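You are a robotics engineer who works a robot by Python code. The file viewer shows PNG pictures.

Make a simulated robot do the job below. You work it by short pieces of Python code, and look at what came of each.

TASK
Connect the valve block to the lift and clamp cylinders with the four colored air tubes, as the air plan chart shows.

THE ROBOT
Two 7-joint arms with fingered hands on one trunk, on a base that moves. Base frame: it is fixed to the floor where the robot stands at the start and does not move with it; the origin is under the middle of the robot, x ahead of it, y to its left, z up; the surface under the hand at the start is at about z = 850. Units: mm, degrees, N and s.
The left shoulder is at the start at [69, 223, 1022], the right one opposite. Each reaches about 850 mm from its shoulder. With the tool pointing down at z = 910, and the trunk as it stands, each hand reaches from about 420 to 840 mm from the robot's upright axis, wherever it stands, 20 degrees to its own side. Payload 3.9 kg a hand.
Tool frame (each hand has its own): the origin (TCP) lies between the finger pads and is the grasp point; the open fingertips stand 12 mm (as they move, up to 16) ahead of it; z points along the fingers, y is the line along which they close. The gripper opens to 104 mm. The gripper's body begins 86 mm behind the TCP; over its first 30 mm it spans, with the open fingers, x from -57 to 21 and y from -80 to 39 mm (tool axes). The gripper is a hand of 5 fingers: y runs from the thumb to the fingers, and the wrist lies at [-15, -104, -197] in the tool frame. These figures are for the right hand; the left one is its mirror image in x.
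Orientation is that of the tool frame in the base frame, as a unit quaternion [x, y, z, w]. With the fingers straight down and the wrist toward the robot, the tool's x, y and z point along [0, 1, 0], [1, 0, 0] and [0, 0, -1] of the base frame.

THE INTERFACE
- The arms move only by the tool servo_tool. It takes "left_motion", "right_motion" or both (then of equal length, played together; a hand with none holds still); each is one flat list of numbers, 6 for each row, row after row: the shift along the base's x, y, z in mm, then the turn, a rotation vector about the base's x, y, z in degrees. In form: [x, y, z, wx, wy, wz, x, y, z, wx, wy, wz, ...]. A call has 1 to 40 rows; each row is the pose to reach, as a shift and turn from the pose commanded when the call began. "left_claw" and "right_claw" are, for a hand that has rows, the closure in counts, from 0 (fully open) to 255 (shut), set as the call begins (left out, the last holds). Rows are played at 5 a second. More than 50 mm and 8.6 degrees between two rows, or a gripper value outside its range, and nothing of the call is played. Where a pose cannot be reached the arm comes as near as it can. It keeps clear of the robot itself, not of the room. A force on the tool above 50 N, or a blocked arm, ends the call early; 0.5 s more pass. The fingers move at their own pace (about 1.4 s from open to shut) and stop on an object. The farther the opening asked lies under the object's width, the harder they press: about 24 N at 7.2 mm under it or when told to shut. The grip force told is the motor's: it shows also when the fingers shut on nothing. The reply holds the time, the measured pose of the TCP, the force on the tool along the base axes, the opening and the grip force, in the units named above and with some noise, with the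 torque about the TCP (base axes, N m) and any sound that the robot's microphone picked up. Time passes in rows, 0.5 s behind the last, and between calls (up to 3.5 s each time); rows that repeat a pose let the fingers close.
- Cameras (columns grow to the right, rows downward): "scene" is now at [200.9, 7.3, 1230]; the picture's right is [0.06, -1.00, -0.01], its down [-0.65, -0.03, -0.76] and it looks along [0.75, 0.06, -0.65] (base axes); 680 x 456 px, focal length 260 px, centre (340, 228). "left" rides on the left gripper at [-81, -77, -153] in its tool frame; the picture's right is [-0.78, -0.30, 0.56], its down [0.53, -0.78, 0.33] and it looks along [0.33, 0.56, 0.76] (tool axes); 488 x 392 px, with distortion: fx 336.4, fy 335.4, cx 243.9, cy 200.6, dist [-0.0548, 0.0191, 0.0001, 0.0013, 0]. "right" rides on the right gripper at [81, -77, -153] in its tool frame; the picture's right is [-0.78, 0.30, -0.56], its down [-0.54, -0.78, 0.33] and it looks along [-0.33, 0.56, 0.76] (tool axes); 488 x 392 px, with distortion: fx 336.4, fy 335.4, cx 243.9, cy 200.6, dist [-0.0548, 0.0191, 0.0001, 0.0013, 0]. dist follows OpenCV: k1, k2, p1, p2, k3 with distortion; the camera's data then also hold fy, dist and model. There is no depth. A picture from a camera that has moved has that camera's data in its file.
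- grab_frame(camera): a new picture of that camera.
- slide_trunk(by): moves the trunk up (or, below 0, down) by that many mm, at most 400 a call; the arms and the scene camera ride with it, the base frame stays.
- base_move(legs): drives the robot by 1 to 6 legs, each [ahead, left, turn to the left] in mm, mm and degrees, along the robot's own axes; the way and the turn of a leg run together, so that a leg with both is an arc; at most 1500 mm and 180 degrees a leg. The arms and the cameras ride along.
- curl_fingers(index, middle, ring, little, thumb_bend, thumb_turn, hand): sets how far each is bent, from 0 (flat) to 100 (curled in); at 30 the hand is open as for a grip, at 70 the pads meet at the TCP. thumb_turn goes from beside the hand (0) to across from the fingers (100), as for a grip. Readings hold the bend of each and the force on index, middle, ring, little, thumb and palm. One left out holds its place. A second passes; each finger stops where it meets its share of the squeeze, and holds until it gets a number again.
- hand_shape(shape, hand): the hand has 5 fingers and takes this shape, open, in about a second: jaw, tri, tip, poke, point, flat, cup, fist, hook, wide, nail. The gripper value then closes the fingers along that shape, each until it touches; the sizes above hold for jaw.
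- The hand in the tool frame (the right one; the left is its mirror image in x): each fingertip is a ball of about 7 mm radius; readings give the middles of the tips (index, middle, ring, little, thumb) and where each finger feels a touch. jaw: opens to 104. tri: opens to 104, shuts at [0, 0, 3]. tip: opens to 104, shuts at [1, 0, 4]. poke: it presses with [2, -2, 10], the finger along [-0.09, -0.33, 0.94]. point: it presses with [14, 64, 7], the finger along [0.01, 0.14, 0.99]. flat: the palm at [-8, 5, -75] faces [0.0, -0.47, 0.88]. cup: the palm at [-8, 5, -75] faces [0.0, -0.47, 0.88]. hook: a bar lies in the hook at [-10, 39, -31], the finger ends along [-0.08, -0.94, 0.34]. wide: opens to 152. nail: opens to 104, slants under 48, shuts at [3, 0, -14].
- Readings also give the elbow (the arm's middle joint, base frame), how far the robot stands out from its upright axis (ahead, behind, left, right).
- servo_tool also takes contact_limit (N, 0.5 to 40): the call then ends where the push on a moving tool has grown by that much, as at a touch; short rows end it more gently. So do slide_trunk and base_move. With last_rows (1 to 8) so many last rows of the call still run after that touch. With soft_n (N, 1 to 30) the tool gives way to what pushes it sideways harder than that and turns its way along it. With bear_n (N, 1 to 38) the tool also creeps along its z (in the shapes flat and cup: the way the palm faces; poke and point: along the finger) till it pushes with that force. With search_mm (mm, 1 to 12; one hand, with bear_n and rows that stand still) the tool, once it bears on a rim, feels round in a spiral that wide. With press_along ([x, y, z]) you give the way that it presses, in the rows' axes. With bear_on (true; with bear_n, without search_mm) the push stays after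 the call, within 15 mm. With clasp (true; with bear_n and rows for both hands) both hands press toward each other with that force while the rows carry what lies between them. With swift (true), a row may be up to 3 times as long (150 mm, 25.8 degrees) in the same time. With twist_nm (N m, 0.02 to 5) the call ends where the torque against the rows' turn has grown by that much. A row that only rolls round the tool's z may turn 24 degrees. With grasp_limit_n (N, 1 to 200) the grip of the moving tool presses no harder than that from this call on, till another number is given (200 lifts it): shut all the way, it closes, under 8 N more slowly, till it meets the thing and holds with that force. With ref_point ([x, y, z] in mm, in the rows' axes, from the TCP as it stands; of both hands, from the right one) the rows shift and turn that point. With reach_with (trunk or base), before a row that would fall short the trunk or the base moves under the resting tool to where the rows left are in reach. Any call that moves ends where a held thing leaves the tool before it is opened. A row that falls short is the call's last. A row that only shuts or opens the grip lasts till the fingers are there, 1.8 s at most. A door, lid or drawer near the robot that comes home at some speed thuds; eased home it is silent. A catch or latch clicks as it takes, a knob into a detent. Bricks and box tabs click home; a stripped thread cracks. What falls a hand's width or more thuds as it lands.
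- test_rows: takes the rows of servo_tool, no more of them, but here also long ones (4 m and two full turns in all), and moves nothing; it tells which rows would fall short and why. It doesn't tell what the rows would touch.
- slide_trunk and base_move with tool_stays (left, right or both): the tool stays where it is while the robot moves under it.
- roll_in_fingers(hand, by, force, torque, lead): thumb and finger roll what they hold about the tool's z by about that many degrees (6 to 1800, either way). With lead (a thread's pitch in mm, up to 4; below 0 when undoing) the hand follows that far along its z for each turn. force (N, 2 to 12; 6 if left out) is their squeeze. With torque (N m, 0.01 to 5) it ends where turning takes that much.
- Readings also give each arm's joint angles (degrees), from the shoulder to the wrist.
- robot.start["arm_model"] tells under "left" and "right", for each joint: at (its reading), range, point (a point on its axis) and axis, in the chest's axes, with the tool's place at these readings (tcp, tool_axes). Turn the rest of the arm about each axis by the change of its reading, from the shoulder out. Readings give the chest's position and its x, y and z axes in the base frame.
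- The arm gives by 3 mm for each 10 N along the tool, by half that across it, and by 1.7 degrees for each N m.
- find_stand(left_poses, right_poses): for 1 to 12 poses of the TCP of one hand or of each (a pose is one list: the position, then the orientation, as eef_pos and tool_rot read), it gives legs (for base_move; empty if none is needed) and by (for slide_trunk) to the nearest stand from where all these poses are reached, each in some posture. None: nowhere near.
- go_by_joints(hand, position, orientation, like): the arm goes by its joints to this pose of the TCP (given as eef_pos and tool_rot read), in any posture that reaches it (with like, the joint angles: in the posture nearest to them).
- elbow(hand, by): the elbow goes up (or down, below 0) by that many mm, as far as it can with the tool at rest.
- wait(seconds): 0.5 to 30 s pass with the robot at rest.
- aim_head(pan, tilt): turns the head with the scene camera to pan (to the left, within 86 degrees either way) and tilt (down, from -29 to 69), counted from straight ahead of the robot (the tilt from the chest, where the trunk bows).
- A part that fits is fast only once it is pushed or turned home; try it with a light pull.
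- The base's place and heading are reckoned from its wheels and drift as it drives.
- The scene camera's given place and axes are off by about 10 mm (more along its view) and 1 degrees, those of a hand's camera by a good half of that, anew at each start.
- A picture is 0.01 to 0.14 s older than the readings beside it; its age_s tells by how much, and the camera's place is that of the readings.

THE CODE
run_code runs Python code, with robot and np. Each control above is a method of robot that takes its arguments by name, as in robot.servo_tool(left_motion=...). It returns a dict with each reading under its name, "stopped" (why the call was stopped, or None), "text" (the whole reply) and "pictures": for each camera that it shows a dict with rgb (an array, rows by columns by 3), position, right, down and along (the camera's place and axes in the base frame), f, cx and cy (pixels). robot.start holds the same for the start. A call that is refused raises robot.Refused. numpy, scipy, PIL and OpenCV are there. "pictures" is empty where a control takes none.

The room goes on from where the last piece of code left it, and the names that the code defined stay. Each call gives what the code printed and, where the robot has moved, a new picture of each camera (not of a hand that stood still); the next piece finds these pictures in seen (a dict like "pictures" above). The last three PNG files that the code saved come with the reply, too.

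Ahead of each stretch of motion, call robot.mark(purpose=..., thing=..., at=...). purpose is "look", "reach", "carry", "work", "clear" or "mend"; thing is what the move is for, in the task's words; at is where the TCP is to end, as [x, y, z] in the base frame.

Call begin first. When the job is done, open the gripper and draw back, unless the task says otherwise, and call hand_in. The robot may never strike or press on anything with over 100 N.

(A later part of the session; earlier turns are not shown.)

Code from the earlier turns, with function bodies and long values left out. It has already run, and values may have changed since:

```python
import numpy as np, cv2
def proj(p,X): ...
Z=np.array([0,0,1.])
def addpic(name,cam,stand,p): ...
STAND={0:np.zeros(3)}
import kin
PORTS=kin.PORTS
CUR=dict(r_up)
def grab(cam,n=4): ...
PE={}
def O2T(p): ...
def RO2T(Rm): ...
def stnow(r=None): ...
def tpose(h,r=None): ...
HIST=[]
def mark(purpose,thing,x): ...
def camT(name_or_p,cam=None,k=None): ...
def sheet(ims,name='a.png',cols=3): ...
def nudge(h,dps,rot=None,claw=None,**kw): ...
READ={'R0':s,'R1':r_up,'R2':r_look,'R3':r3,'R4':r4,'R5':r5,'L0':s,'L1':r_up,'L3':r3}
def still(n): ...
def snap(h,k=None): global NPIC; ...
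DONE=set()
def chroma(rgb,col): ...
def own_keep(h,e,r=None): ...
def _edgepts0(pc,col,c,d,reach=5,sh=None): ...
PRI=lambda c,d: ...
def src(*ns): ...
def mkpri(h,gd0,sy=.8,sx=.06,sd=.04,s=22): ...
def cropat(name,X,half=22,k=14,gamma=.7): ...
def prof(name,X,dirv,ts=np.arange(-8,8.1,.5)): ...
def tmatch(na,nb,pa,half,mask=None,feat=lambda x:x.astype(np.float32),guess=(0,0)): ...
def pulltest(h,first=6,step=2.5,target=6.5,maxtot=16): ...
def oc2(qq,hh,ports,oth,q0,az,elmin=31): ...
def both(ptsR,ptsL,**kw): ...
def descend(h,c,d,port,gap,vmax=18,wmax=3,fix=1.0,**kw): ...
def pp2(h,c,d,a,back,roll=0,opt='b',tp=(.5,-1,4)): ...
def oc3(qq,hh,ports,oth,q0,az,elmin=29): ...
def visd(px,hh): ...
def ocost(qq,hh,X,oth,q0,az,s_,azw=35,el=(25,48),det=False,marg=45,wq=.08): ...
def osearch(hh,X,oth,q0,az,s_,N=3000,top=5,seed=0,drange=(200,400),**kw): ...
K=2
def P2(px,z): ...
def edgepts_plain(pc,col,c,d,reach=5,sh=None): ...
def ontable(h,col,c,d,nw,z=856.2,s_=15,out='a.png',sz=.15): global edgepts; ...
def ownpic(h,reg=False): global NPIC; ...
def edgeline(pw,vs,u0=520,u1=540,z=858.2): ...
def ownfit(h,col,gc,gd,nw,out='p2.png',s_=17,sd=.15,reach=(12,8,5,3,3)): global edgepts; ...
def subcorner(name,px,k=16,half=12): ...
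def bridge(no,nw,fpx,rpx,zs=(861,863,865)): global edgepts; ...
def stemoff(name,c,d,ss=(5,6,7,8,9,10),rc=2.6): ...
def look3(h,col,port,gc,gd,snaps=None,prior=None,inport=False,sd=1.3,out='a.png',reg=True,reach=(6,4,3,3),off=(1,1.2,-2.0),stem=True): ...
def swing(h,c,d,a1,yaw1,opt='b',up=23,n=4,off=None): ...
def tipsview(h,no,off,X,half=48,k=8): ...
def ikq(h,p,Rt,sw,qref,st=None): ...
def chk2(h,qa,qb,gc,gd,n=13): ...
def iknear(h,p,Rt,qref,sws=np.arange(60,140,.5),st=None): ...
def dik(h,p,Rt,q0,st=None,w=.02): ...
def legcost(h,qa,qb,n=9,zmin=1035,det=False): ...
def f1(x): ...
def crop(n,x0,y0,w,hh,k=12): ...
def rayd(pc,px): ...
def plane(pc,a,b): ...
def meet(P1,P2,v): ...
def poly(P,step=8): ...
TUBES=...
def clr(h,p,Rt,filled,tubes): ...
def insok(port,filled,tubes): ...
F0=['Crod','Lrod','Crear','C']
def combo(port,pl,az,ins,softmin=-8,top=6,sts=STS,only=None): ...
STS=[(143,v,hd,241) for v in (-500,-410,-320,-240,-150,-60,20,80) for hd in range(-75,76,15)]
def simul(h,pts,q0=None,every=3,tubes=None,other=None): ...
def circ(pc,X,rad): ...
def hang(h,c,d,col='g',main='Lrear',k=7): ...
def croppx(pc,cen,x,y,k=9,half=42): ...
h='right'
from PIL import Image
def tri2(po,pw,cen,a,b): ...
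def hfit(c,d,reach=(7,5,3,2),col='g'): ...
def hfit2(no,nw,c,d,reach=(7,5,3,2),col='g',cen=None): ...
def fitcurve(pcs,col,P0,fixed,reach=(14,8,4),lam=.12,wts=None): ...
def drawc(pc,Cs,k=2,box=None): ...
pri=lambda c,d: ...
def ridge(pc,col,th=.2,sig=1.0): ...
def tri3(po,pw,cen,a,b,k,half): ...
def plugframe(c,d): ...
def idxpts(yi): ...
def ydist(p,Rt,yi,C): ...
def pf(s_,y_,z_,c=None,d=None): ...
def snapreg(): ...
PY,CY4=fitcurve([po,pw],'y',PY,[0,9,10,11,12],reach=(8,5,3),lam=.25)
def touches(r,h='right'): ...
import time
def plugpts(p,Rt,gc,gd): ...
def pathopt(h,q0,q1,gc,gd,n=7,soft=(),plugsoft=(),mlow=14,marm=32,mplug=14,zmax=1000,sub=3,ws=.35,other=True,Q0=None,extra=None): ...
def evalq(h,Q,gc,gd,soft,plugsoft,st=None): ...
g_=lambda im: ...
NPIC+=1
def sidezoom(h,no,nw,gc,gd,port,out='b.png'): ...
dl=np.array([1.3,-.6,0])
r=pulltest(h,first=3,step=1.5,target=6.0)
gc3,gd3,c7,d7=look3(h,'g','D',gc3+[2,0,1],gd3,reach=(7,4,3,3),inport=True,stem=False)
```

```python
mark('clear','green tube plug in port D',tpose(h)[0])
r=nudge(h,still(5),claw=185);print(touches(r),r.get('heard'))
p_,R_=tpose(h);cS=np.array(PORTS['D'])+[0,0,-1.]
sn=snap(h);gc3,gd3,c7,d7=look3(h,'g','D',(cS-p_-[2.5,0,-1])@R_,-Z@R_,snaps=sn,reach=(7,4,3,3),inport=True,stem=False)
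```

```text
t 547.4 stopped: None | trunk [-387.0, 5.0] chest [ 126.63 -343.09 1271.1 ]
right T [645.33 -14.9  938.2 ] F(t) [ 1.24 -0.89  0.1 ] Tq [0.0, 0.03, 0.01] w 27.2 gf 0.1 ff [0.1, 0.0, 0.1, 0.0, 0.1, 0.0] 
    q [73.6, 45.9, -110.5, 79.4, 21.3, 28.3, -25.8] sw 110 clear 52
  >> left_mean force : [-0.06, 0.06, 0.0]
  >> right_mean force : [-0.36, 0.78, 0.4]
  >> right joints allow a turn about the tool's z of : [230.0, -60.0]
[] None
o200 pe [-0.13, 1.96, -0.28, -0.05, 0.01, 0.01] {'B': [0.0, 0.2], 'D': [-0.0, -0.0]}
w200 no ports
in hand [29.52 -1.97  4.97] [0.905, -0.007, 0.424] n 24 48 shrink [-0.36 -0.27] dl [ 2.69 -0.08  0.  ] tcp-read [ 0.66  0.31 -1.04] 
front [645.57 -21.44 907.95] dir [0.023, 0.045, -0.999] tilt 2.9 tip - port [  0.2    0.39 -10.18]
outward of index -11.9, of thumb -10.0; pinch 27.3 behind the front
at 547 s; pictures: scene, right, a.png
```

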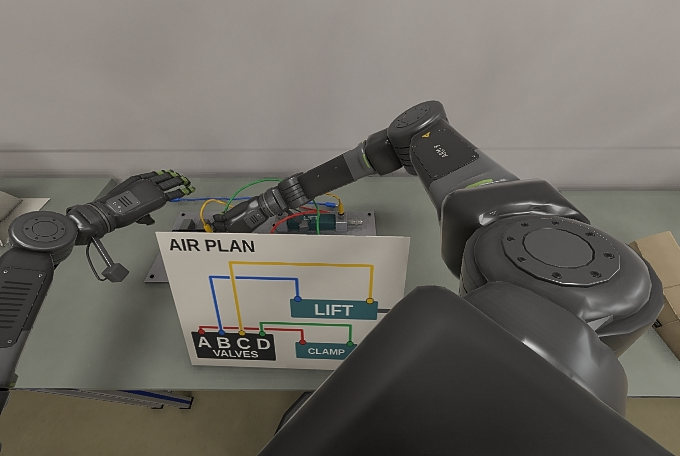

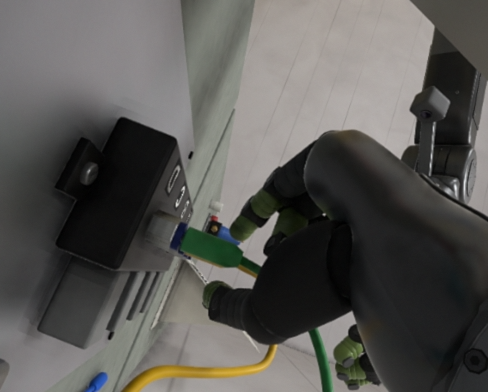

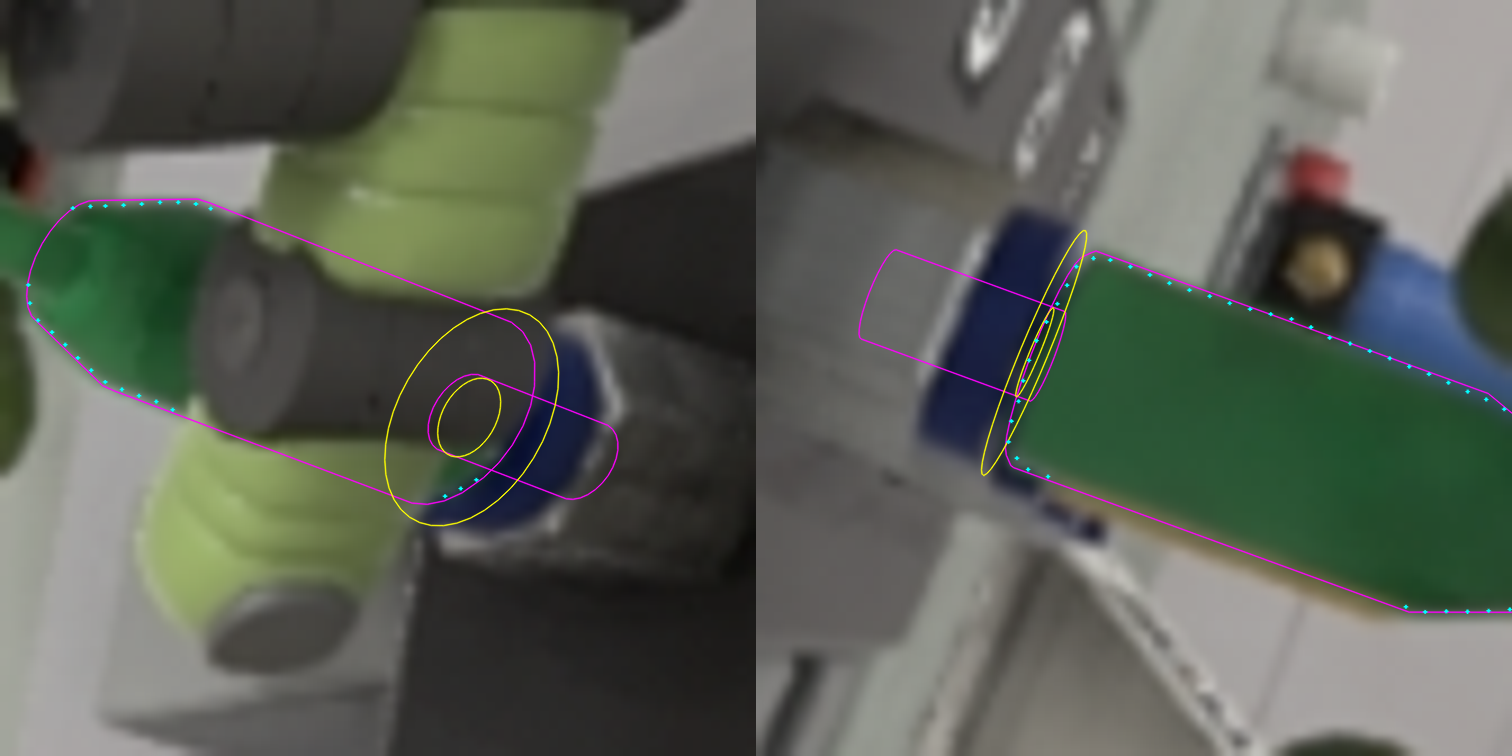

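```python
DONE.add('D');no,nw=sn;po,pw=camT(no),camT(nw)
sc=grab('scene',12);NPIC+=1;ns=f's{NPIC}';addpic(ns,'scene',K,sc);READ[ns]=CUR;ps=camT(ns)
Image.fromarray(g_(po['rgb'])).resize((1220,980),Image.BICUBIC).rotate(-90,expand=True).save('o.png')
Image.fromarray(g_(sc['rgb'])).crop((150,150,390,250)).resize((1680,700),Image.LANCZOS).save('s.png')
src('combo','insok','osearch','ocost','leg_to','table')
```

```text
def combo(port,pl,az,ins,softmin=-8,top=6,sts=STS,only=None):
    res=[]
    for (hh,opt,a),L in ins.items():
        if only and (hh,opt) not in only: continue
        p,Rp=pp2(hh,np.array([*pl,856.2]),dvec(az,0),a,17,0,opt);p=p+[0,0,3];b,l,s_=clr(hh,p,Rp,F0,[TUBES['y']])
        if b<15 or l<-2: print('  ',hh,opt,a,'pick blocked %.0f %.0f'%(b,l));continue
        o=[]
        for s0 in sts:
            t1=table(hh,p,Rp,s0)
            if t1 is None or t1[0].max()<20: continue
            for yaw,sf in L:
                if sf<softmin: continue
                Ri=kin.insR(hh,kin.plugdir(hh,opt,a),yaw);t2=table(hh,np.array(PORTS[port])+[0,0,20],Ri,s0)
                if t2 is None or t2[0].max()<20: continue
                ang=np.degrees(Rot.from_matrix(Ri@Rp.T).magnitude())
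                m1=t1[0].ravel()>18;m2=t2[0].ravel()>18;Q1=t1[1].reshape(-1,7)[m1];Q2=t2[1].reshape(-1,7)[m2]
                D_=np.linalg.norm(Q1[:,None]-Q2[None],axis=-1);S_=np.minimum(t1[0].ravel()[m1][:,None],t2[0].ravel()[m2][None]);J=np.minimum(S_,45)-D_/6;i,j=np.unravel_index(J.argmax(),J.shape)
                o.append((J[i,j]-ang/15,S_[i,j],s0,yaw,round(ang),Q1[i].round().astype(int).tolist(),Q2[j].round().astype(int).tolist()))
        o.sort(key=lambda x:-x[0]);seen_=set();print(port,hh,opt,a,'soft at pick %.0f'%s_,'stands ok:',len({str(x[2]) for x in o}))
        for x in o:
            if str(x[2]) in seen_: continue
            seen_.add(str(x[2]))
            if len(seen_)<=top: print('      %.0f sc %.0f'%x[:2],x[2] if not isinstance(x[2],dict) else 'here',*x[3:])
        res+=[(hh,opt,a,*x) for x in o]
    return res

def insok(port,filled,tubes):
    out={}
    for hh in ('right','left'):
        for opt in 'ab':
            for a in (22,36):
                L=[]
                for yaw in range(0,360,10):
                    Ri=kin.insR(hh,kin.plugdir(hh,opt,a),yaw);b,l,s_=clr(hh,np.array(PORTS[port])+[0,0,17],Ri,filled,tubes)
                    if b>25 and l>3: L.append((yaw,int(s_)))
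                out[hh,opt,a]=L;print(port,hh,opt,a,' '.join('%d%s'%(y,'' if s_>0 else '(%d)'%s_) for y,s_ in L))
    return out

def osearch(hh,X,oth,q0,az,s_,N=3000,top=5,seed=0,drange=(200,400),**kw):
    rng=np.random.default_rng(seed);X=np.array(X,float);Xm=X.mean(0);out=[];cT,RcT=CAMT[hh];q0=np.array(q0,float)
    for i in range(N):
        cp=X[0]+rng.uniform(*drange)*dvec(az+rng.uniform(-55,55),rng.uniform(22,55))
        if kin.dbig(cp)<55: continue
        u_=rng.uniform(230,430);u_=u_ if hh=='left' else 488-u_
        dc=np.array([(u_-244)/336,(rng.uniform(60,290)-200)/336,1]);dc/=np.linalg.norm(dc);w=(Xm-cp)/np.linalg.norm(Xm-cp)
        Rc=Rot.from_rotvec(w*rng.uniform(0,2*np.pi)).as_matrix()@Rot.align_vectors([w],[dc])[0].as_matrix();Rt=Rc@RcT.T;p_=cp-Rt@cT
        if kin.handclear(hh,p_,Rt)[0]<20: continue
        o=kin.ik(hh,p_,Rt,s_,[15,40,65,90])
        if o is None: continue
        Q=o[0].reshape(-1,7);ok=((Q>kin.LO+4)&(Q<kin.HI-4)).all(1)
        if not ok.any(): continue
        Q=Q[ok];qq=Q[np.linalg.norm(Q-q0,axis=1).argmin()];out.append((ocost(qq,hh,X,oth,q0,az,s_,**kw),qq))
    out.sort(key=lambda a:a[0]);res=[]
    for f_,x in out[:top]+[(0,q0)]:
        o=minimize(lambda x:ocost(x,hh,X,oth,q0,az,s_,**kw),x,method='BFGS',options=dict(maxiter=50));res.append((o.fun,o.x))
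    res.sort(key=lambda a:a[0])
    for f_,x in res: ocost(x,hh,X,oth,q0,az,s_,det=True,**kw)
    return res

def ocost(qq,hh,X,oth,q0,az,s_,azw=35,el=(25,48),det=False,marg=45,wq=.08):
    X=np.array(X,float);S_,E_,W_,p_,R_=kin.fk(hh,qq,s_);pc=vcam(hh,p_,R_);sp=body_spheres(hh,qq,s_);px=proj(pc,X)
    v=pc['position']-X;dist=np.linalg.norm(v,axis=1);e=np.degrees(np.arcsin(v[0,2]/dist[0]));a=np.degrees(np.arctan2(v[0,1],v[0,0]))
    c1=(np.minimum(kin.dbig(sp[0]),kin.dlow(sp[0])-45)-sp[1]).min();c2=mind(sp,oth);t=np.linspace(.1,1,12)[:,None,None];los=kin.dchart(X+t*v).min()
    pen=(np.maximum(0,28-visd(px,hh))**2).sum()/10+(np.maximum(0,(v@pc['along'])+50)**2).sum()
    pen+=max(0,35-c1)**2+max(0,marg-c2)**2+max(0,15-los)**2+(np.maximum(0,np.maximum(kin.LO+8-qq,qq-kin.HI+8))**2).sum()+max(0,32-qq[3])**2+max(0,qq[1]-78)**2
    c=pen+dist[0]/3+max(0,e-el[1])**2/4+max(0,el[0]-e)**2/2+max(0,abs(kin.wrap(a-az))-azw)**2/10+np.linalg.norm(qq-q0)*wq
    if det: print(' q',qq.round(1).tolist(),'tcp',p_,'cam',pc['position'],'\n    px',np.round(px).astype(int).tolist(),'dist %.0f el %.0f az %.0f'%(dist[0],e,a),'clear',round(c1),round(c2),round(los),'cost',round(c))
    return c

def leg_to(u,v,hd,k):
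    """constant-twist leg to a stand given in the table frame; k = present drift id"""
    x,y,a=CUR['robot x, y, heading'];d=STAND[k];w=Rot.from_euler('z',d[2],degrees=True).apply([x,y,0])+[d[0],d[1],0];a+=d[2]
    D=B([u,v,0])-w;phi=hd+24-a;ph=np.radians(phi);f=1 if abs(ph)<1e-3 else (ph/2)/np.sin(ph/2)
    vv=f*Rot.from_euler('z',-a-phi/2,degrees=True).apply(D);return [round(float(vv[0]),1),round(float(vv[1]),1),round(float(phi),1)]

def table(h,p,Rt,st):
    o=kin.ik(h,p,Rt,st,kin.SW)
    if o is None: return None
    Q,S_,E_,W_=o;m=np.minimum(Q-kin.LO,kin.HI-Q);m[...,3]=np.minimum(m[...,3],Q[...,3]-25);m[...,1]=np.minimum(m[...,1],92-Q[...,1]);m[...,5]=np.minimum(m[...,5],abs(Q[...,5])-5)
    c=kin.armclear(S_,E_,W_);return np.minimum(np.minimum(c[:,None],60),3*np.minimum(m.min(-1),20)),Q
at 547 s; pictures: o.png, s.png
```

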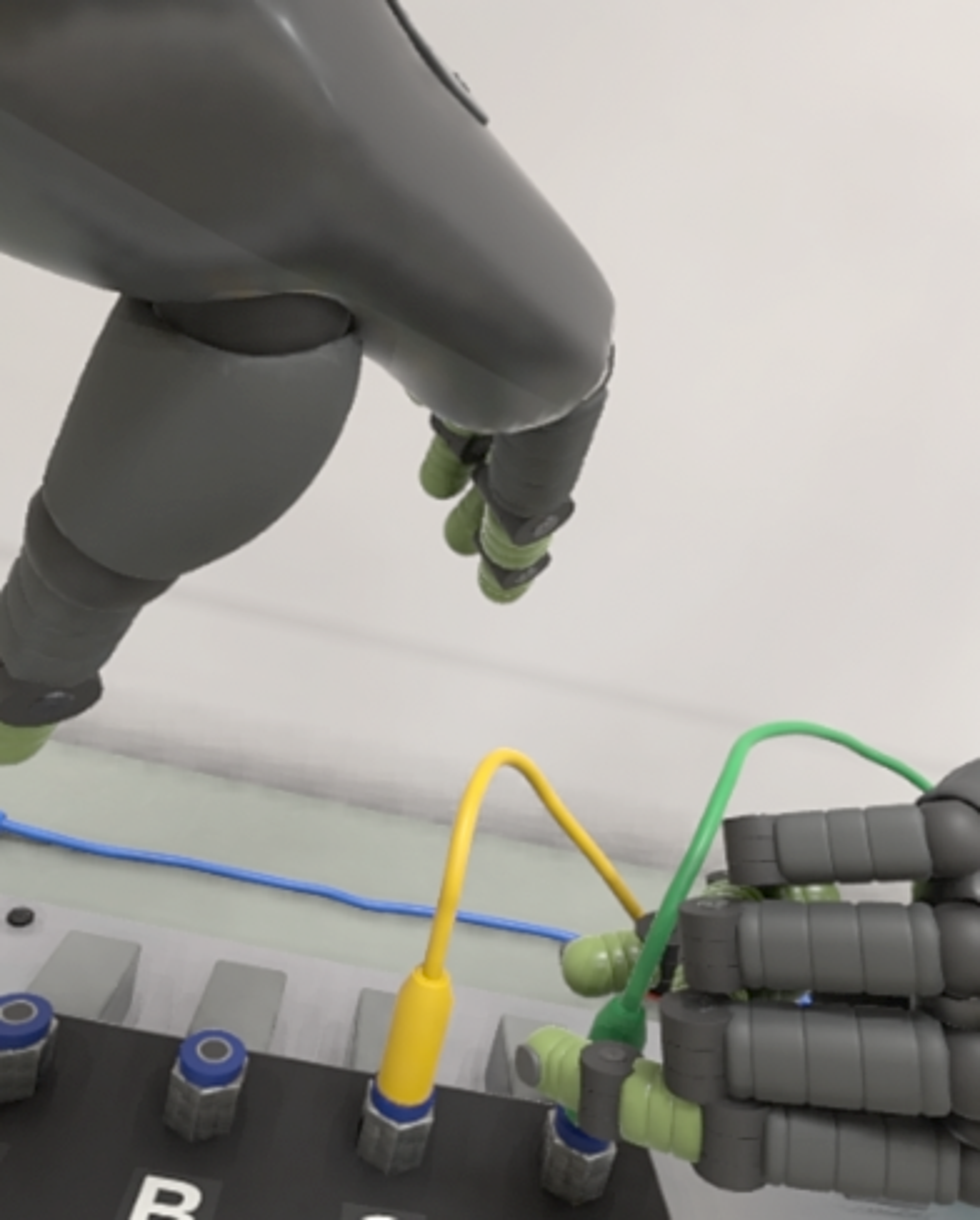

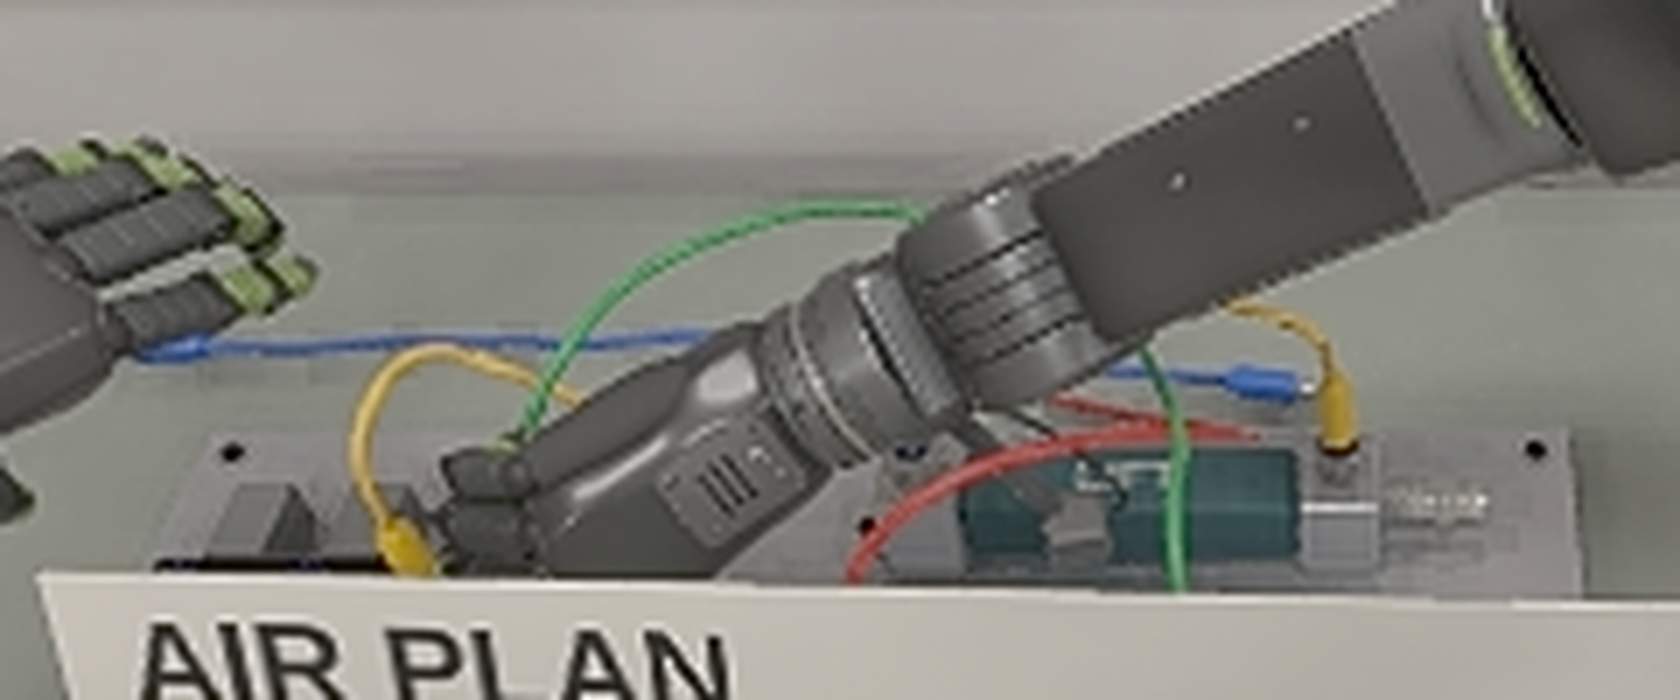

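```python
print(STAND[K],PE.get(ns))
for n,zz in (('Lrod',33),('C',33),('Lrear',0)): print(n,(proj(ps,np.array(PORTS[n])+[0,0,zz])[0]-[150,150]+.5)*7)
G0=[[645.6,-21.3,940],[652,-32,968],[672,-55,992],[700,-90,1003],[728,-135,998],[745,-185,975],[745,-230,950],[722,-262,945],[685,-270,962],[645,-270,980],[608,-270,980],[591,-270,950]]
PG,CG=fitcurve([po,pw,ps],'g',G0,[0,11],reach=(30,16,8,4),lam=.3);print(PG.round(0).tolist(),np.linalg.norm(np.diff(CG,axis=0),axis=1).sum())
Cs=[(CG,(255,0,255)),(CY4,(255,0,0)),(TUBES['r'],(0,255,255))]
sheet([drawc(po,Cs,3,(220,0,488,300)),drawc(pw,Cs,2),drawc(ps,Cs,5,(170,150,370,260))],'a.png',cols=2)
```

```text
[ 5.12 -4.26 -0.22] None
Lrod [1334.04  381.66]
C [386.73 525.99]
Lrear [905.65 440.36]
[[646.0, -21.0, 940.0], [639.0, -19.0, 920.0], [650.0, -28.0, 969.0], [682.0, -46.0, 997.0], [721.0, -72.0, 1002.0], [750.0, -110.0, 998.0], [766.0, -151.0, 987.0], [766.0, -191.0, 974.0], [749.0, -224.0, 963.0], [714.0, -248.0, 954.0], [661.0, -261.0, 950.0], [591.0, -270.0, 950.0]] 524.9324101404497
at 547 s; pictures: a.png
```

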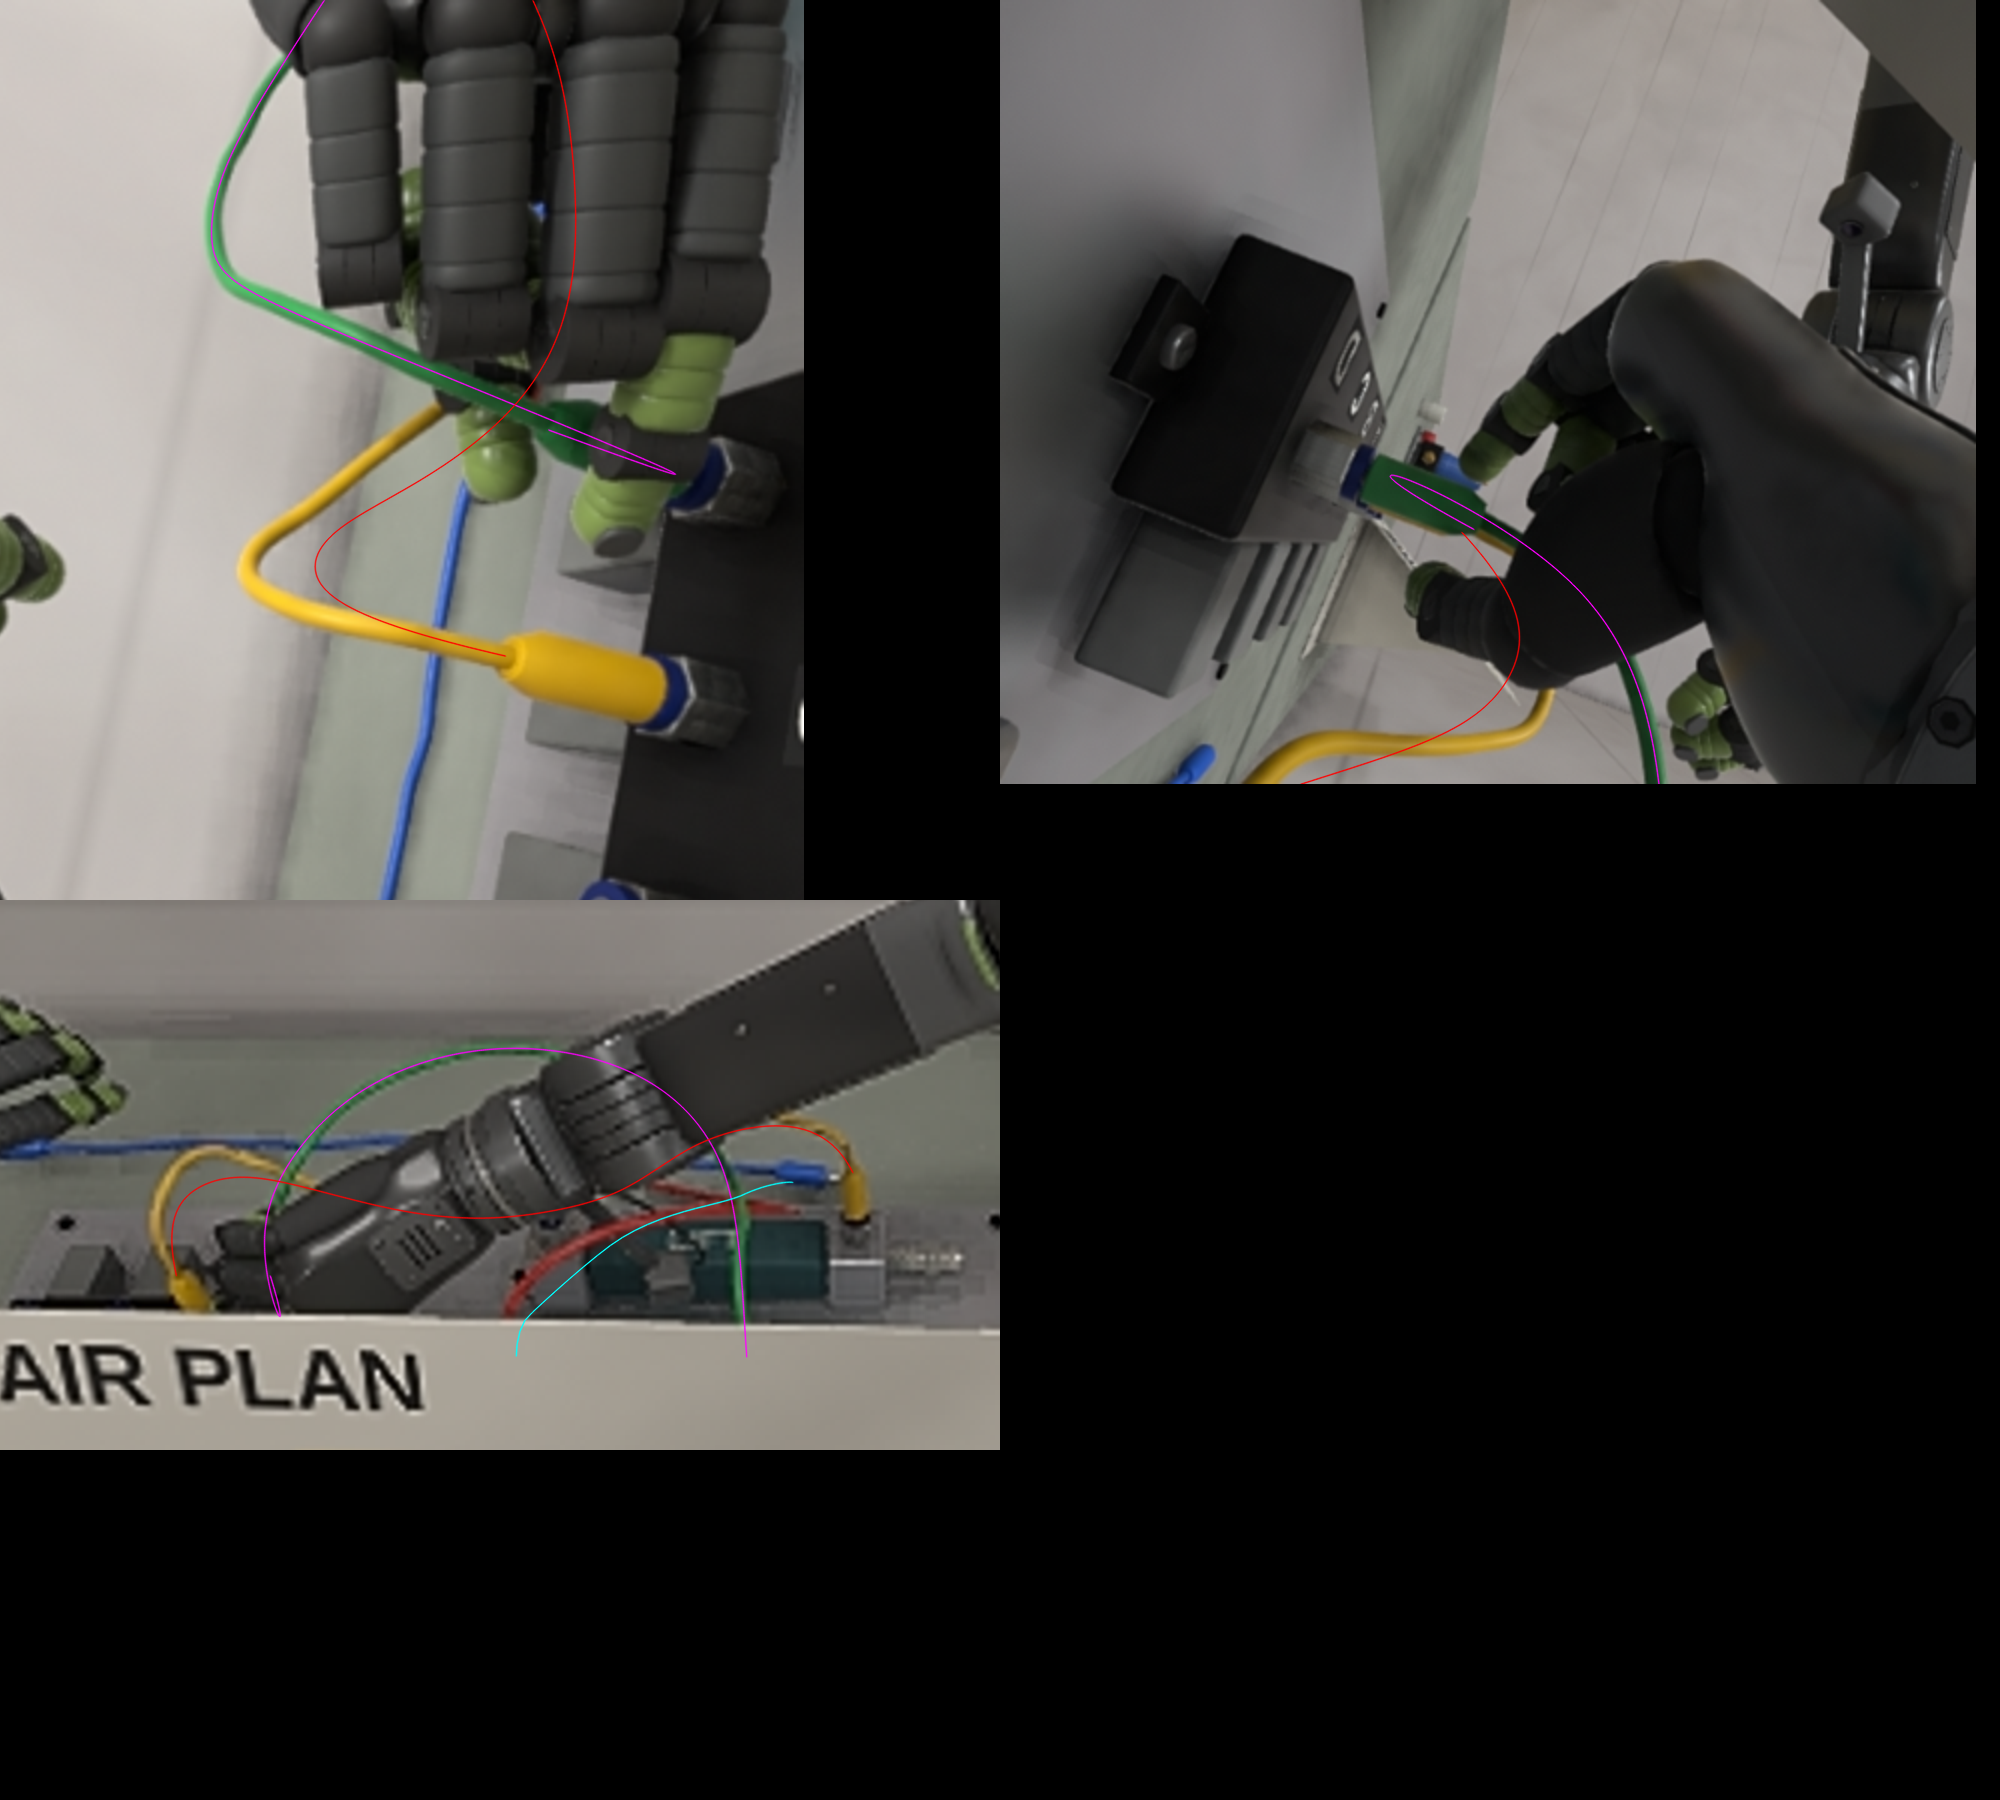

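```python
TUBES['g']=poly([[645.6,-21.3,942],[651,-28,969],[682,-46,997],[721,-72,1002],[750,-110,998],[766,-151,985],[766,-191,966],[748,-232,943],[712,-258,948],[665,-266,970],[615,-270,980],[591,-270,950]])
PY,CY5=fitcurve([po,pw,ps],'y',[[645,27,940],[655,27,972],[680,18,990],[705,0,975],[722,-28,940],[732,-62,905],[738,-105,895],[740,-150,900],[740,-190,918],[741,-227,940],[739,-266,960],[730,-297,968],[712,-318,950]],[0,7,8,9,12],reach=(14,8,4),lam=.3);print(PY.round(0).tolist())
TUBES['y']=CY5[::8]
TUBES['r']=poly([[590,-160,950],[594,-165,974],[608,-175,985],[630,-190,988],[655,-208,982],[680,-228,966],[705,-248,945],[730,-264,918],[755,-272,890],[780,-262,865],[792,-230,853]])
print(F0,STS)
INS={}
INS['Lrear']=insok('Lrear',sorted(DONE),[TUBES[k] for k in 'ygr'])
INS['A']=insok('A',sorted(DONE),[TUBES[k] for k in 'yg'])
INS['B']=insok('B',sorted(DONE),[TUBES[k] for k in 'yg'])
```

```text
[[645.0, 27.0, 940.0], [658.0, 27.0, 976.0], [688.0, 16.0, 983.0], [698.0, -9.0, 964.0], [700.0, -40.0, 938.0], [701.0, -73.0, 918.0], [726.0, -110.0, 905.0], [740.0, -150.0, 900.0], [740.0, -190.0, 918.0], [741.0, -227.0, 940.0], [741.0, -263.0, 959.0], [733.0, -295.0, 965.0], [712.0, -318.0, 950.0]]
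['Crod', 'Lrod', 'Crear', 'C'] [(143, -500, -75, 241), (143, -500, -60, 241), (143, -500, -45, 241), (143, -500, -30, 241), (143, -500, -15, 241), (143, -500, 0, 241), (143, -500, 15, 241), (143, -500, 30, 241), (143, -500, 45, 241), (143, -500, 60, 241), (143, -500, 75, 241), (143, -410, -75, 241), (143, -410, -60, 241), (143, -410, -45, 241), (143, -410, -30, 241), (143, -410, -15, 241), (143, -410, 0, 241), (143, -410, 15, 241), (143, -410, 30, 241), (143, -410, 45, 241), (143, -410, 60, 241), (143, -410, 75, 241), (143, -320, -75, 241), (143, -320, -60, 241), (143, -320, -45, 241), (143, -320, -30, 241), (143, -320, -15, 241), (143, -320, 0, 241), (143, -320, 15, 241), (143, -320, 30, 241), (143, -320, 45, 241), (143, -320, 60, 241), (143, -320, 75, 241), (143, -240, -75, 241), (143, -240, -60, 241), (143, -240, -45, 241), (143, -240, -30, 241), (143, -240, -15, 241), (143, -240, 0, 241), (143, -240, 15, 241), (143, -240, 30, 241), (143, -240, 45, 241), (143, -240, 60, 241), (143, -240, 75, 241), (143, -150, -75, 241), (143, -150, -60, 241), (143, -150, -45, 241), (143, -150, -30, 241), (143, -150, -15, 241), (143, -150, 0, 241), (143, -150, 15, 241), (143, -150, 30, 241), (143, -150, 45, 241), (143, -150, 60, 241), (143, -150, 75, 241), (143, -60, -75, 241), (143, -60, -60, 241), (143, -60, -45, 241), (143, -60, -30, 241), (143, -60, -15, 241), (143, -60, 0, 241), (143, -60, 15, 241), (143, -60, 30, 241), (143, -60, 45, 241), (143, -60, 60, 241), (143, -60, 75, 241), (143, 20, -75, 241), (143, 20, -60, 241), (143, 20, -45, 241), (143, 20, -30, 241), (143, 20, -15, 241), (143, 20, 0, 241), (143, 20, 15, 241), (143, 20, 30, 241), (143, 20, 45, 241), (143, 20, 60, 241), (143, 20, 75, 241), (143, 80, -75, 241), (143, 80, -60, 241), (143, 80, -45, 241), (143, 80, -30, 241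), (143, 80, -15, 241), (143, 80, 0, 241), (143, 80, 15, 241), (143, 80, 30, 241), (143, 80, 45, 241), (143, 80, 60, 241), (143, 80, 75, 241)]
Lrear right a 22 40(-15) 50(-14) 80(-14) 90(-14) 100(-4) 110 190(-4) 200(-4) 210(-3) 220(-1) 230(-4) 240(-10) 290(-3) 300
Lrear right a 36 0(-17) 10(-12) 40(-10) 50(-10) 80(-7) 90(0) 100(-1) 110(0) 120 170(-3) 180(-2) 190(-4) 200(-6) 210(-7) 220(-7) 230(-11) 240(-16) 250(-20) 280(-7) 290(0)
Lrear right b 22 50(-17) 90(-35) 140(-8) 150(0) 160 170 250(-8) 260(-10) 270(-12) 280(-21) 290(-29) 340
Lrear right b 36 60(-21) 70(-15) 80(-16) 90(-18) 100(-14) 110(-10) 120(-9) 130(-9) 140(-3) 150(-4) 160(-4) 170(-4) 250(-5) 260(-8) 270(-14) 280(-19) 290(-17) 300(-22) 310(-36) 320(-27) 330(-9) 340 350
Lrear left a 22 0 90(-15) 100(-11) 130(-8) 140(-7) 150(-1) 160(0) 170(-1) 250(-10) 260(-10) 270(-18) 280(-21) 290(-17) 340 350
Lrear left a 36 0 80(-11) 90(-7) 100(-3) 130(-3) 140(-4) 150(-2) 160(-5) 170(-6) 180(-7) 190(-7) 240(-12) 250(-6) 260(-10) 270(-17) 280(-21) 290(-17) 300(-19) 330(-1) 340 350
Lrear left b 22 40(-31) 90(-27) 100(-14) 110(-8) 190 200 210 220 230 240(-15) 250(-38) 300(0)
Lrear left b 36 30(-16) 40(-18) 50(-17) 60(-12) 70(-17) 80(-14) 90(-15) 100(-13) 110(-9) 190(-4) 200(-5) 210(-4) 220(-2) 230(-8) 240(-14) 250(-15) 260(-28) 270(-37) 280(-20) 290(-1) 300
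A right a 22 30 40 120 130 140 150 160 170 180 190 200 210 220 230 240 250 260 270 280 290 300 310 320 330 340
A right a 36 30 40 50(-4) 60(-16) 70(-17) 80(-14) 90(-12) 100(-7) 110(0) 120 130 140 150 160 170 180 190 200 210 220 230 240 250 260 270 280 290 300 310 320 330 340
A right b 22 0 10 220 230 240 250 260 270 280 290 300 320 330 340 350
A right b 36 0 10 20 30 40 130(-32) 140(-33) 150(-14) 160 170 180 190 200 210 220 230 240 250 260 270 280 290 300 310 320 330 340 350
A left a 22 0 10 20 30 40 150(-21) 160 170 180 190 200 210 220 230 240 250 260 270 280 290 300 310 320 330 340 350
A left a 36 0 10 20 30 40 50 100(-5) 110(-10) 120(-7) 130(-17) 140(-16) 150(-6) 160 170 180 190 200 210 220 230 240 250 260 270 280 290 300 310 320 330 340 350
A left b 22 40 240 250 260 270 280 290 300 310 320
A left b 36 30 40 50(-4) 120 130 140 150 160 170 180 190 200 210 220 230 240 250 260 270 280 290 300 310 320 330 340
B right a 22 170 180 190 200 210 220 230 240 250 260 270 280 290 300 310 320 330
B right a 36 70(-15) 80(-17) 90(-17) 100(-9) 110(-13) 170 180 190 200 210 220 230 240 250 260 270 280 290 300 310 320
B right b 22 0 10 330 340 350
B right b 36 0 10 170(-7) 180 190 200 210 220 230 240 280 290 300 310 320 330 340 350
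B left a 22 0 10 170 180 190 200 210 220 230 240 250 260 270 280 290 300 310 320 330 340 350
B left a 36 0 10 100(-11) 110(-15) 170(-7) 180 190 200 210 220 230 240 250 260 270 280 290 300 310 320 330 340 350
B left b 22 
B left b 36 170 180 190 200 210 220 230 240 250 260 300 310 320 330
at 547 s; pictures: none, as the robot has not moved
```

```python
F0=sorted(DONE);t0=time.time()
CBR=combo('Lrear',(796,-299),-95,INS['Lrear'],softmin=-12,top=5,sts=[stnow()]+[s_ for s_ in STS if s_[2] in (-60,-45,-30,-15,0,15,30,45,60)]);print(time.time()-t0)
for x in sorted([x for x in CBR if isinstance(x[5],dict)],key=lambda x:-x[3])[:8]: print('here',x[:3],'%.0f %.0f'%x[3:5],x[6:])
```

```text
right a 22 pick blocked -6 15
   right a 36 pick blocked -9 4
Lrear right b 22 soft at pick -16 stands ok: 18
      17 sc 50 (143, -500, 60, 241) 140 102 [83, 34, -129, 56, 70, -73, 95] [76, 47, -130, 52, 51, 46, 119]
      17 sc 56 (143, -410, 60, 241) 140 102 [83, 51, -123, 77, 57, -77, 100] [69, 63, -118, 66, 38, 44, 117]
      17 sc 54 (143, -320, 60, 241) 140 102 [83, 66, -124, 91, 49, -76, 102] [72, 74, -125, 73, 39, 50, 112]
      16 sc 49 (143, -410, 45, 241) 140 102 [85, 25, -131, 58, -113, 70, -88] [73, 39, -124, 48, -145, -49, -53]
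      16 sc 56 here 140 102 [85, 43, -125, 78, 54, -75, 97] [75, 53, -123, 62, 31, 50, 123]
Lrear right b 36 soft at pick -14 stands ok: 26
      19 sc 59 (143, -150, 30, 241) 120 95 [81, 38, -123, 73, 47, -77, 81] [79, 64, -120, 83, 20, 25, 120]
      19 sc 46 here 130 98 [84, 32, -131, 66, 63, -80, 88] [81, 62, -122, 83, 30, 20, 116]
      19 sc 49 (143, -320, 45, 241) 130 98 [83, 32, -131, 64, 63, -80, 87] [80, 61, -121, 81, 29, 21, 116]
      19 sc 51 (143, -60, 30, 241) 120 95 [80, 52, -122, 80, 39, -73, 79] [85, 72, -130, 80, 20, 37, 118]
      18 sc 58 (143, -240, 45, 241) 130 98 [80, 47, -123, 78, 50, -83, 88] [75, 73, -116, 85, 18, 26, 121]
Lrear left a 22 soft at pick -16 stands ok: 20
      21 sc 47 (143, 20, -60, 241) 350 123 [27, 35, -20, 74, 13, -59, 76] [8, 71, -51, 119, -35, -55, 31]
      21 sc 47 (143, 80, -60, 241) 350 123 [36, 23, -15, 60, 4, -57, 69] [16, 61, -50, 113, -28, -53, 19]
      20 sc 46 (143, -60, -45, 241) 350 123 [44, 39, -55, 72, 25, -51, 85] [26, 69, -68, 117, -37, -44, 31]
      20 sc 47 (143, 20, -45, 241) 350 123 [49, 23, -47, 54, 19, -50, 78] [43, 58, -81, 110, -29, -49, 25]
      18 sc 46 (143, -60, -60, 241) 350 123 [22, 56, -36, 86, 23, -53, 94] [-36, 77, -15, 124, -47, -52, 42]
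Lrear left a 36 soft at pick -13 stands ok: 20
      22 sc 46 (143, 20, -60, 241) 350 123 [18, 27, -1, 76, 13, -47, 67] [-5, 70, -27, 121, -10, -45, 17]
      21 sc 46 (143, -60, -45, 241) 350 123 [27, 31, -25, 73, 23, -41, 71] [17, 70, -49, 118, -6, -35, 11]
      21 sc 46 (143, 80, -60, 241) 350 123 [29, 24, -10, 64, 10, -44, 72] [18, 64, -45, 114, -5, -49, 13]
      20 sc 46 (143, 20, -45, 241) 350 123 [38, 21, -29, 58, 17, -40, 71] [37, 59, -65, 111, -2, -42, 8]
      20 sc 44 (143, -60, -30, 241) 350 123 [47, 19, -51, 53, 31, -33, 70] [55, 55, -85, 107, 0, -32, 10]
   left b 22 pick blocked -3 15
   left b 36 pick blocked -7 15
4.151488304138184
here ('right', 'b', 36) 19 46 (130, 98, [84, 32, -131, 66, 63, -80, 88], [81, 62, -122, 83, 30, 20, 116])
here ('right', 'b', 36) 17 47 (140, 102, [84, 32, -131, 66, 63, -80, 88], [86, 56, -131, 73, 26, 35, 121])
here ('right', 'b', 36) 16 49 (110, 93, [76, 36, -114, 66, 51, -87, 83], [11, 53, -24, 98, 54, -24, 65])
here ('right', 'b', 22) 16 56 (140, 102, [85, 43, -125, 78, 54, -75, 97], [75, 53, -123, 62, 31, 50, 123])
here ('right', 'b', 36) 16 49 (120, 95, [76, 36, -114, 66, 51, -87, 83], [19, 57, -34, 91, 90, -22, 31])
here ('right', 'b', 36) 14 47 (150, 107, [84, 32, -131, 66, 63, -80, 88], [83, 51, -128, 61, 15, 48, 126])
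here ('right', 'b', 22) 13 52 (150, 107, [85, 43, -125, 78, 54, -75, 97], [75, 45, -129, 47, 30, 65, 127])
here ('right', 'b', 36) 11 47 (160, 112, [84, 32, -131, 66, 63, -80, 88], [79, 45, -124, 48, 9, 62, 128])
at 547 s; pictures: none, as the robot has not moved
```

```python
sts=[stnow()]+STS
CR=combo('A',(799,-83),82,INS['A'],softmin=-8,top=4,sts=sts)
CBL=combo('B',(812,243),95,INS['B'],softmin=-8,top=4,sts=sts)
def best(C,s0): 
    L=[x for x in C if (isinstance(x[5],dict) if s0=='here' else (not isinstance(x[5],dict) and x[5]==s0))];return max(L,key=lambda x:x[3]) if L else None
rowsS=[]
for s0 in ['here']+STS:
    b=[best(C,s0) for C in (CR,CBL,CBR)]
    if b[0] and b[1]: rowsS.append((b[0][3]+b[1][3],s0,[None if x is None else (x[0],x[1],x[2],round(x[3]),round(x[4]),x[6],x[7]) for x in b]))
for x in sorted(rowsS,key=lambda x:-x[0])[:10]: print(x[1],x[2])
```

```text
A right a 22 soft at pick 7 stands ok: 25
      18 sc 49 (143, -240, 45, 241) 40 151 [69, 53, -103, 85, 27, -51, 127] [82, 29, -128, 85, -45, -34, 67]
      17 sc 52 (143, -150, 45, 241) 40 151 [70, 66, -109, 94, 22, -45, 131] [81, 44, -130, 100, -53, -37, 65]
      17 sc 54 (143, -320, 60, 241) 40 151 [73, 61, -110, 88, 29, -53, 139] [81, 37, -126, 84, -38, -37, 63]
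      17 sc 54 (143, -410, 75, 241) 40 151 [65, 70, -102, 86, 31, -56, 141] [78, 46, -123, 79, -33, -37, 62]
A right a 36 soft at pick -9 stands ok: 24
      17 sc 49 (143, -150, 45, 241) 40 151 [56, 70, -97, 94, 2, -35, 151] [88, 44, -130, 100, -38, -22, 64]
      16 sc 49 (143, -320, 60, 241) 40 151 [50, 66, -86, 90, 9, -47, 150] [86, 38, -126, 83, -22, -22, 60]
      13 sc 45 (143, -240, 60, 241) 40 151 [36, 77, -77, 98, 2, -43, 156] [88, 50, -129, 98, -28, -27, 59]
      13 sc 50 (143, -410, 75, 241) 40 151 [32, 72, -67, 89, 11, -51, 153] [84, 47, -124, 78, -17, -22, 58]
   right b 22 pick blocked 12 13
A right b 36 soft at pick 2 stands ok: 0
A left a 22 soft at pick 9 stands ok: 0
A left a 36 soft at pick 3 stands ok: 0
A left b 22 soft at pick 8 stands ok: 34
      17 sc 45 (143, -150, -15, 241) 260 90 [85, 14, -132, 60, 56, -53, 76] [67, 74, -121, 72, 34, 53, 113]
      15 sc 48 (143, 20, -30, 241) 240 92 [82, 8, -131, 47, -114, 60, -103] [72, 75, -127, 83, -146, -49, -73]
      15 sc 45 (143, -60, -30, 241) 310 100 [43, 20, -43, 66, -1, -81, 44] [-31, 1, 31, 121, 32, -22, 59]
      15 sc 53 (143, -240, -15, 241) 260 90 [84, 30, -125, 70, 44, -53, 73] [59, 72, -118, 52, 32, 70, 119]
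A left b 36 soft at pick 2 stands ok: 29
      13 sc 45 (143, 80, -75, 241) 250 91 [15, 29, 6, 79, -24, -98, 36] [-11, -5, 103, 110, 76, -100, -8]
      13 sc 45 (143, 20, -45, 241) 290 93 [44, 20, -41, 57, -10, -92, 45] [-35, -1, 42, 128, 43, -40, 43]
      13 sc 45 (143, 20, -60, 241) 250 91 [24, 29, -15, 76, -17, -97, 40] [-12, 2, 88, 107, 76, -99, -8]
      13 sc 44 (143, -240, -15, 241) 250 91 [84, 20, -132, 65, 46, -62, 73] [70, 74, -121, 56, 13, 65, 119]
B right a 22 soft at pick 76 stands ok: 6
      4 sc 26 (143, 20, 30, 241) 300 93 [76, 18, -115, 48, 56, -28, 97] [87, 3, -138, 89, 47, -106, 78]
      4 sc 25 (143, -240, 75, 241) 290 91 [74, 44, -115, 46, 56, -35, 115] [83, 18, -139, 58, 74, -106, 74]
      3 sc 25 (143, -60, 45, 241) 310 95 [76, 29, -113, 53, -131, 33, -71] [87, 11, -139, 93, -134, 107, -100]
      1 sc 23 (143, -150, 60, 241) 310 95 [74, 37, -110, 52, 48, -36, 113] [86, 17, -137, 87, 51, -107, 79]
B right a 36 soft at pick 32 stands ok: 14
      15 sc 40 (143, -240, 75, 241) 290 91 [66, 51, -102, 53, -150, 28, -42] [88, 27, -133, 72, -110, 102, -95]
      14 sc 38 (143, -60, 45, 241) 280 90 [72, 34, -112, 57, 28, -22, 134] [90, 10, -134, 78, 70, -102, 89]
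      14 sc 38 (143, -150, 60, 241) 290 91 [65, 43, -98, 57, 27, -28, 131] [90, 19, -134, 80, 68, -101, 88]
      7 sc 32 (143, 20, 45, 241) 270 90 [65, 49, -99, 71, 20, -24, 129] [91, 20, -136, 89, 74, -104, 98]
   right b 22 pick blocked -19 37
   right b 36 pick blocked -23 29
   left a 22 pick blocked -22 21
   left a 36 pick blocked -25 14
B left b 22 soft at pick 66 stands ok: 0
B left b 36 soft at pick 59 stands ok: 30
      23 sc 51 (143, -150, -45, 241) 310 95 [-23, 50, 24, 85, 4, -69, 31] [-43, -3, 50, 127, 35, -32, 61]
      23 sc 52 (143, -240, -45, 241) 320 98 [-33, 52, 33, 77, 11, -56, 27] [-42, -6, 62, 122, 42, -33, 57]
      23 sc 47 (143, -320, -45, 241) 320 98 [-39, 55, 37, 64, 19, -44, 21] [-46, 1, 69, 110, 65, -31, 41]
      23 sc 51 (143, 20, -30, 241) 300 93 [24, 21, -2, 74, -26, -80, 19] [-18, -6, 18, 126, 8, -46, 58]
(143, -150, -15, 241) [('left', 'b', 22, 17, 45, 260, 90), ('left', 'b', 36, 22, 48, 260, 91), ('left', 'a', 22, 3, 39, 340, 129)]
(143, 20, -30, 241) [('left', 'b', 22, 15, 48, 240, 92), ('left', 'b', 36, 23, 51, 300, 93), None]
(143, -60, -30, 241) [('left', 'b', 22, 15, 45, 310, 100), ('left', 'b', 36, 23, 48, 300, 93), ('left', 'a', 36, 20, 44, 350, 123)]
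(143, -150, -30, 241) [('left', 'b', 22, 14, 45, 320, 104), ('left', 'b', 36, 22, 50, 310, 95), ('left', 'a', 36, 18, 42, 100, 91)]
(143, 20, -45, 241) [('left', 'b', 22, 15, 45, 300, 96), ('left', 'b', 36, 21, 49, 260, 91), ('left', 'a', 36, 20, 46, 350, 123)]
(143, -240, -15, 241) [('left', 'b', 22, 15, 53, 260, 90), ('left', 'b', 36, 21, 49, 300, 93), ('left', 'a', 22, 4, 41, 340, 129)]
(143, -60, -45, 241) [('left', 'b', 22, 15, 47, 260, 90), ('left', 'b', 36, 21, 48, 260, 91), ('left', 'a', 36, 21, 46, 350, 123)]
(143, 80, -45, 241) [('left', 'b', 22, 14, 45, 290, 93), ('left', 'b', 36, 22, 49, 260, 91), ('left', 'a', 36, 19, 46, 350, 123)]
(143, 20, -60, 241) [('left', 'b', 22, 15, 47, 260, 90), ('left', 'b', 36, 21, 48, 260, 91), ('left', 'a', 36, 22, 46, 350, 123)]
(143, 80, -60, 241) [('left', 'b', 22, 14, 49, 240, 92), ('left', 'b', 36, 21, 51, 260, 91), ('left', 'a', 36, 21, 46, 350, 123)]
at 547 s; pictures: none, as the robot has not moved
```

```python
from PIL import Image
for c in ('scene','left','right'):
    p=grab(c,3);im=Image.fromarray(p['rgb']);im=im.resize((im.width*2,im.height*2),Image.LANCZOS);im.save(f'now_{c}.png')
print(CUR['right_joint angles'],CUR['left_joint angles'],tpose('right'),tpose('left'))
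print(kin.PORTS,kin.BOX)
```

```text
[73.6, 45.9, -110.5, 79.4, 21.3, 28.3, -25.8] [57.5, 9.6, -51.2, 59.8, 91.6, -41.2, -86.5] (array([645.33, -14.9 , 938.2 ]), array([[-0.13, -0.94,  0.32],
       [-0.35,  0.34,  0.87],
       [-0.93,  0.  , -0.38]])) (array([ 642.59,   75.05, 1017.9 ]), array([[ 0.48,  0.57,  0.66],
       [ 0.67, -0.73,  0.14],
       [ 0.56,  0.38, -0.74]]))
{'A': (643.3552745223819, 122.67468176485771, 906.9569446677305), 'B': (644.2110604311082, 74.87097878250647, 907.0457220556473), 'C': (644.9663547680045, 27.050007475953947, 907.1140632207561), 'D': (645.6186858814432, -21.337809289681584, 907.1477153994489), 'Lrear': (709.4253325204445, -148.33879343128305, 917.1324125521567), 'Lrod': (711.9224164766829, -318.01727852510265, 917.1377252379522), 'Crear': (589.5889954987955, -160.20324277276654, 917.2763339850776), 'Crod': (591.3529456295698, -269.9059873707978, 917.2906333618345)} [([527, -416, 848], [771, 182, 859]), ([601, -49, 850], [706, 154, 893]), ([691, -336, 850], [731, -127, 899]), ([567, -291, 850], [614, -139, 903]), ([702, -389, 868], [723, -336, 889]), ([582, -339, 868], [601, -291, 894])]
at 547 s; pictures: now_scene.png, now_left.png, now_right.png
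```

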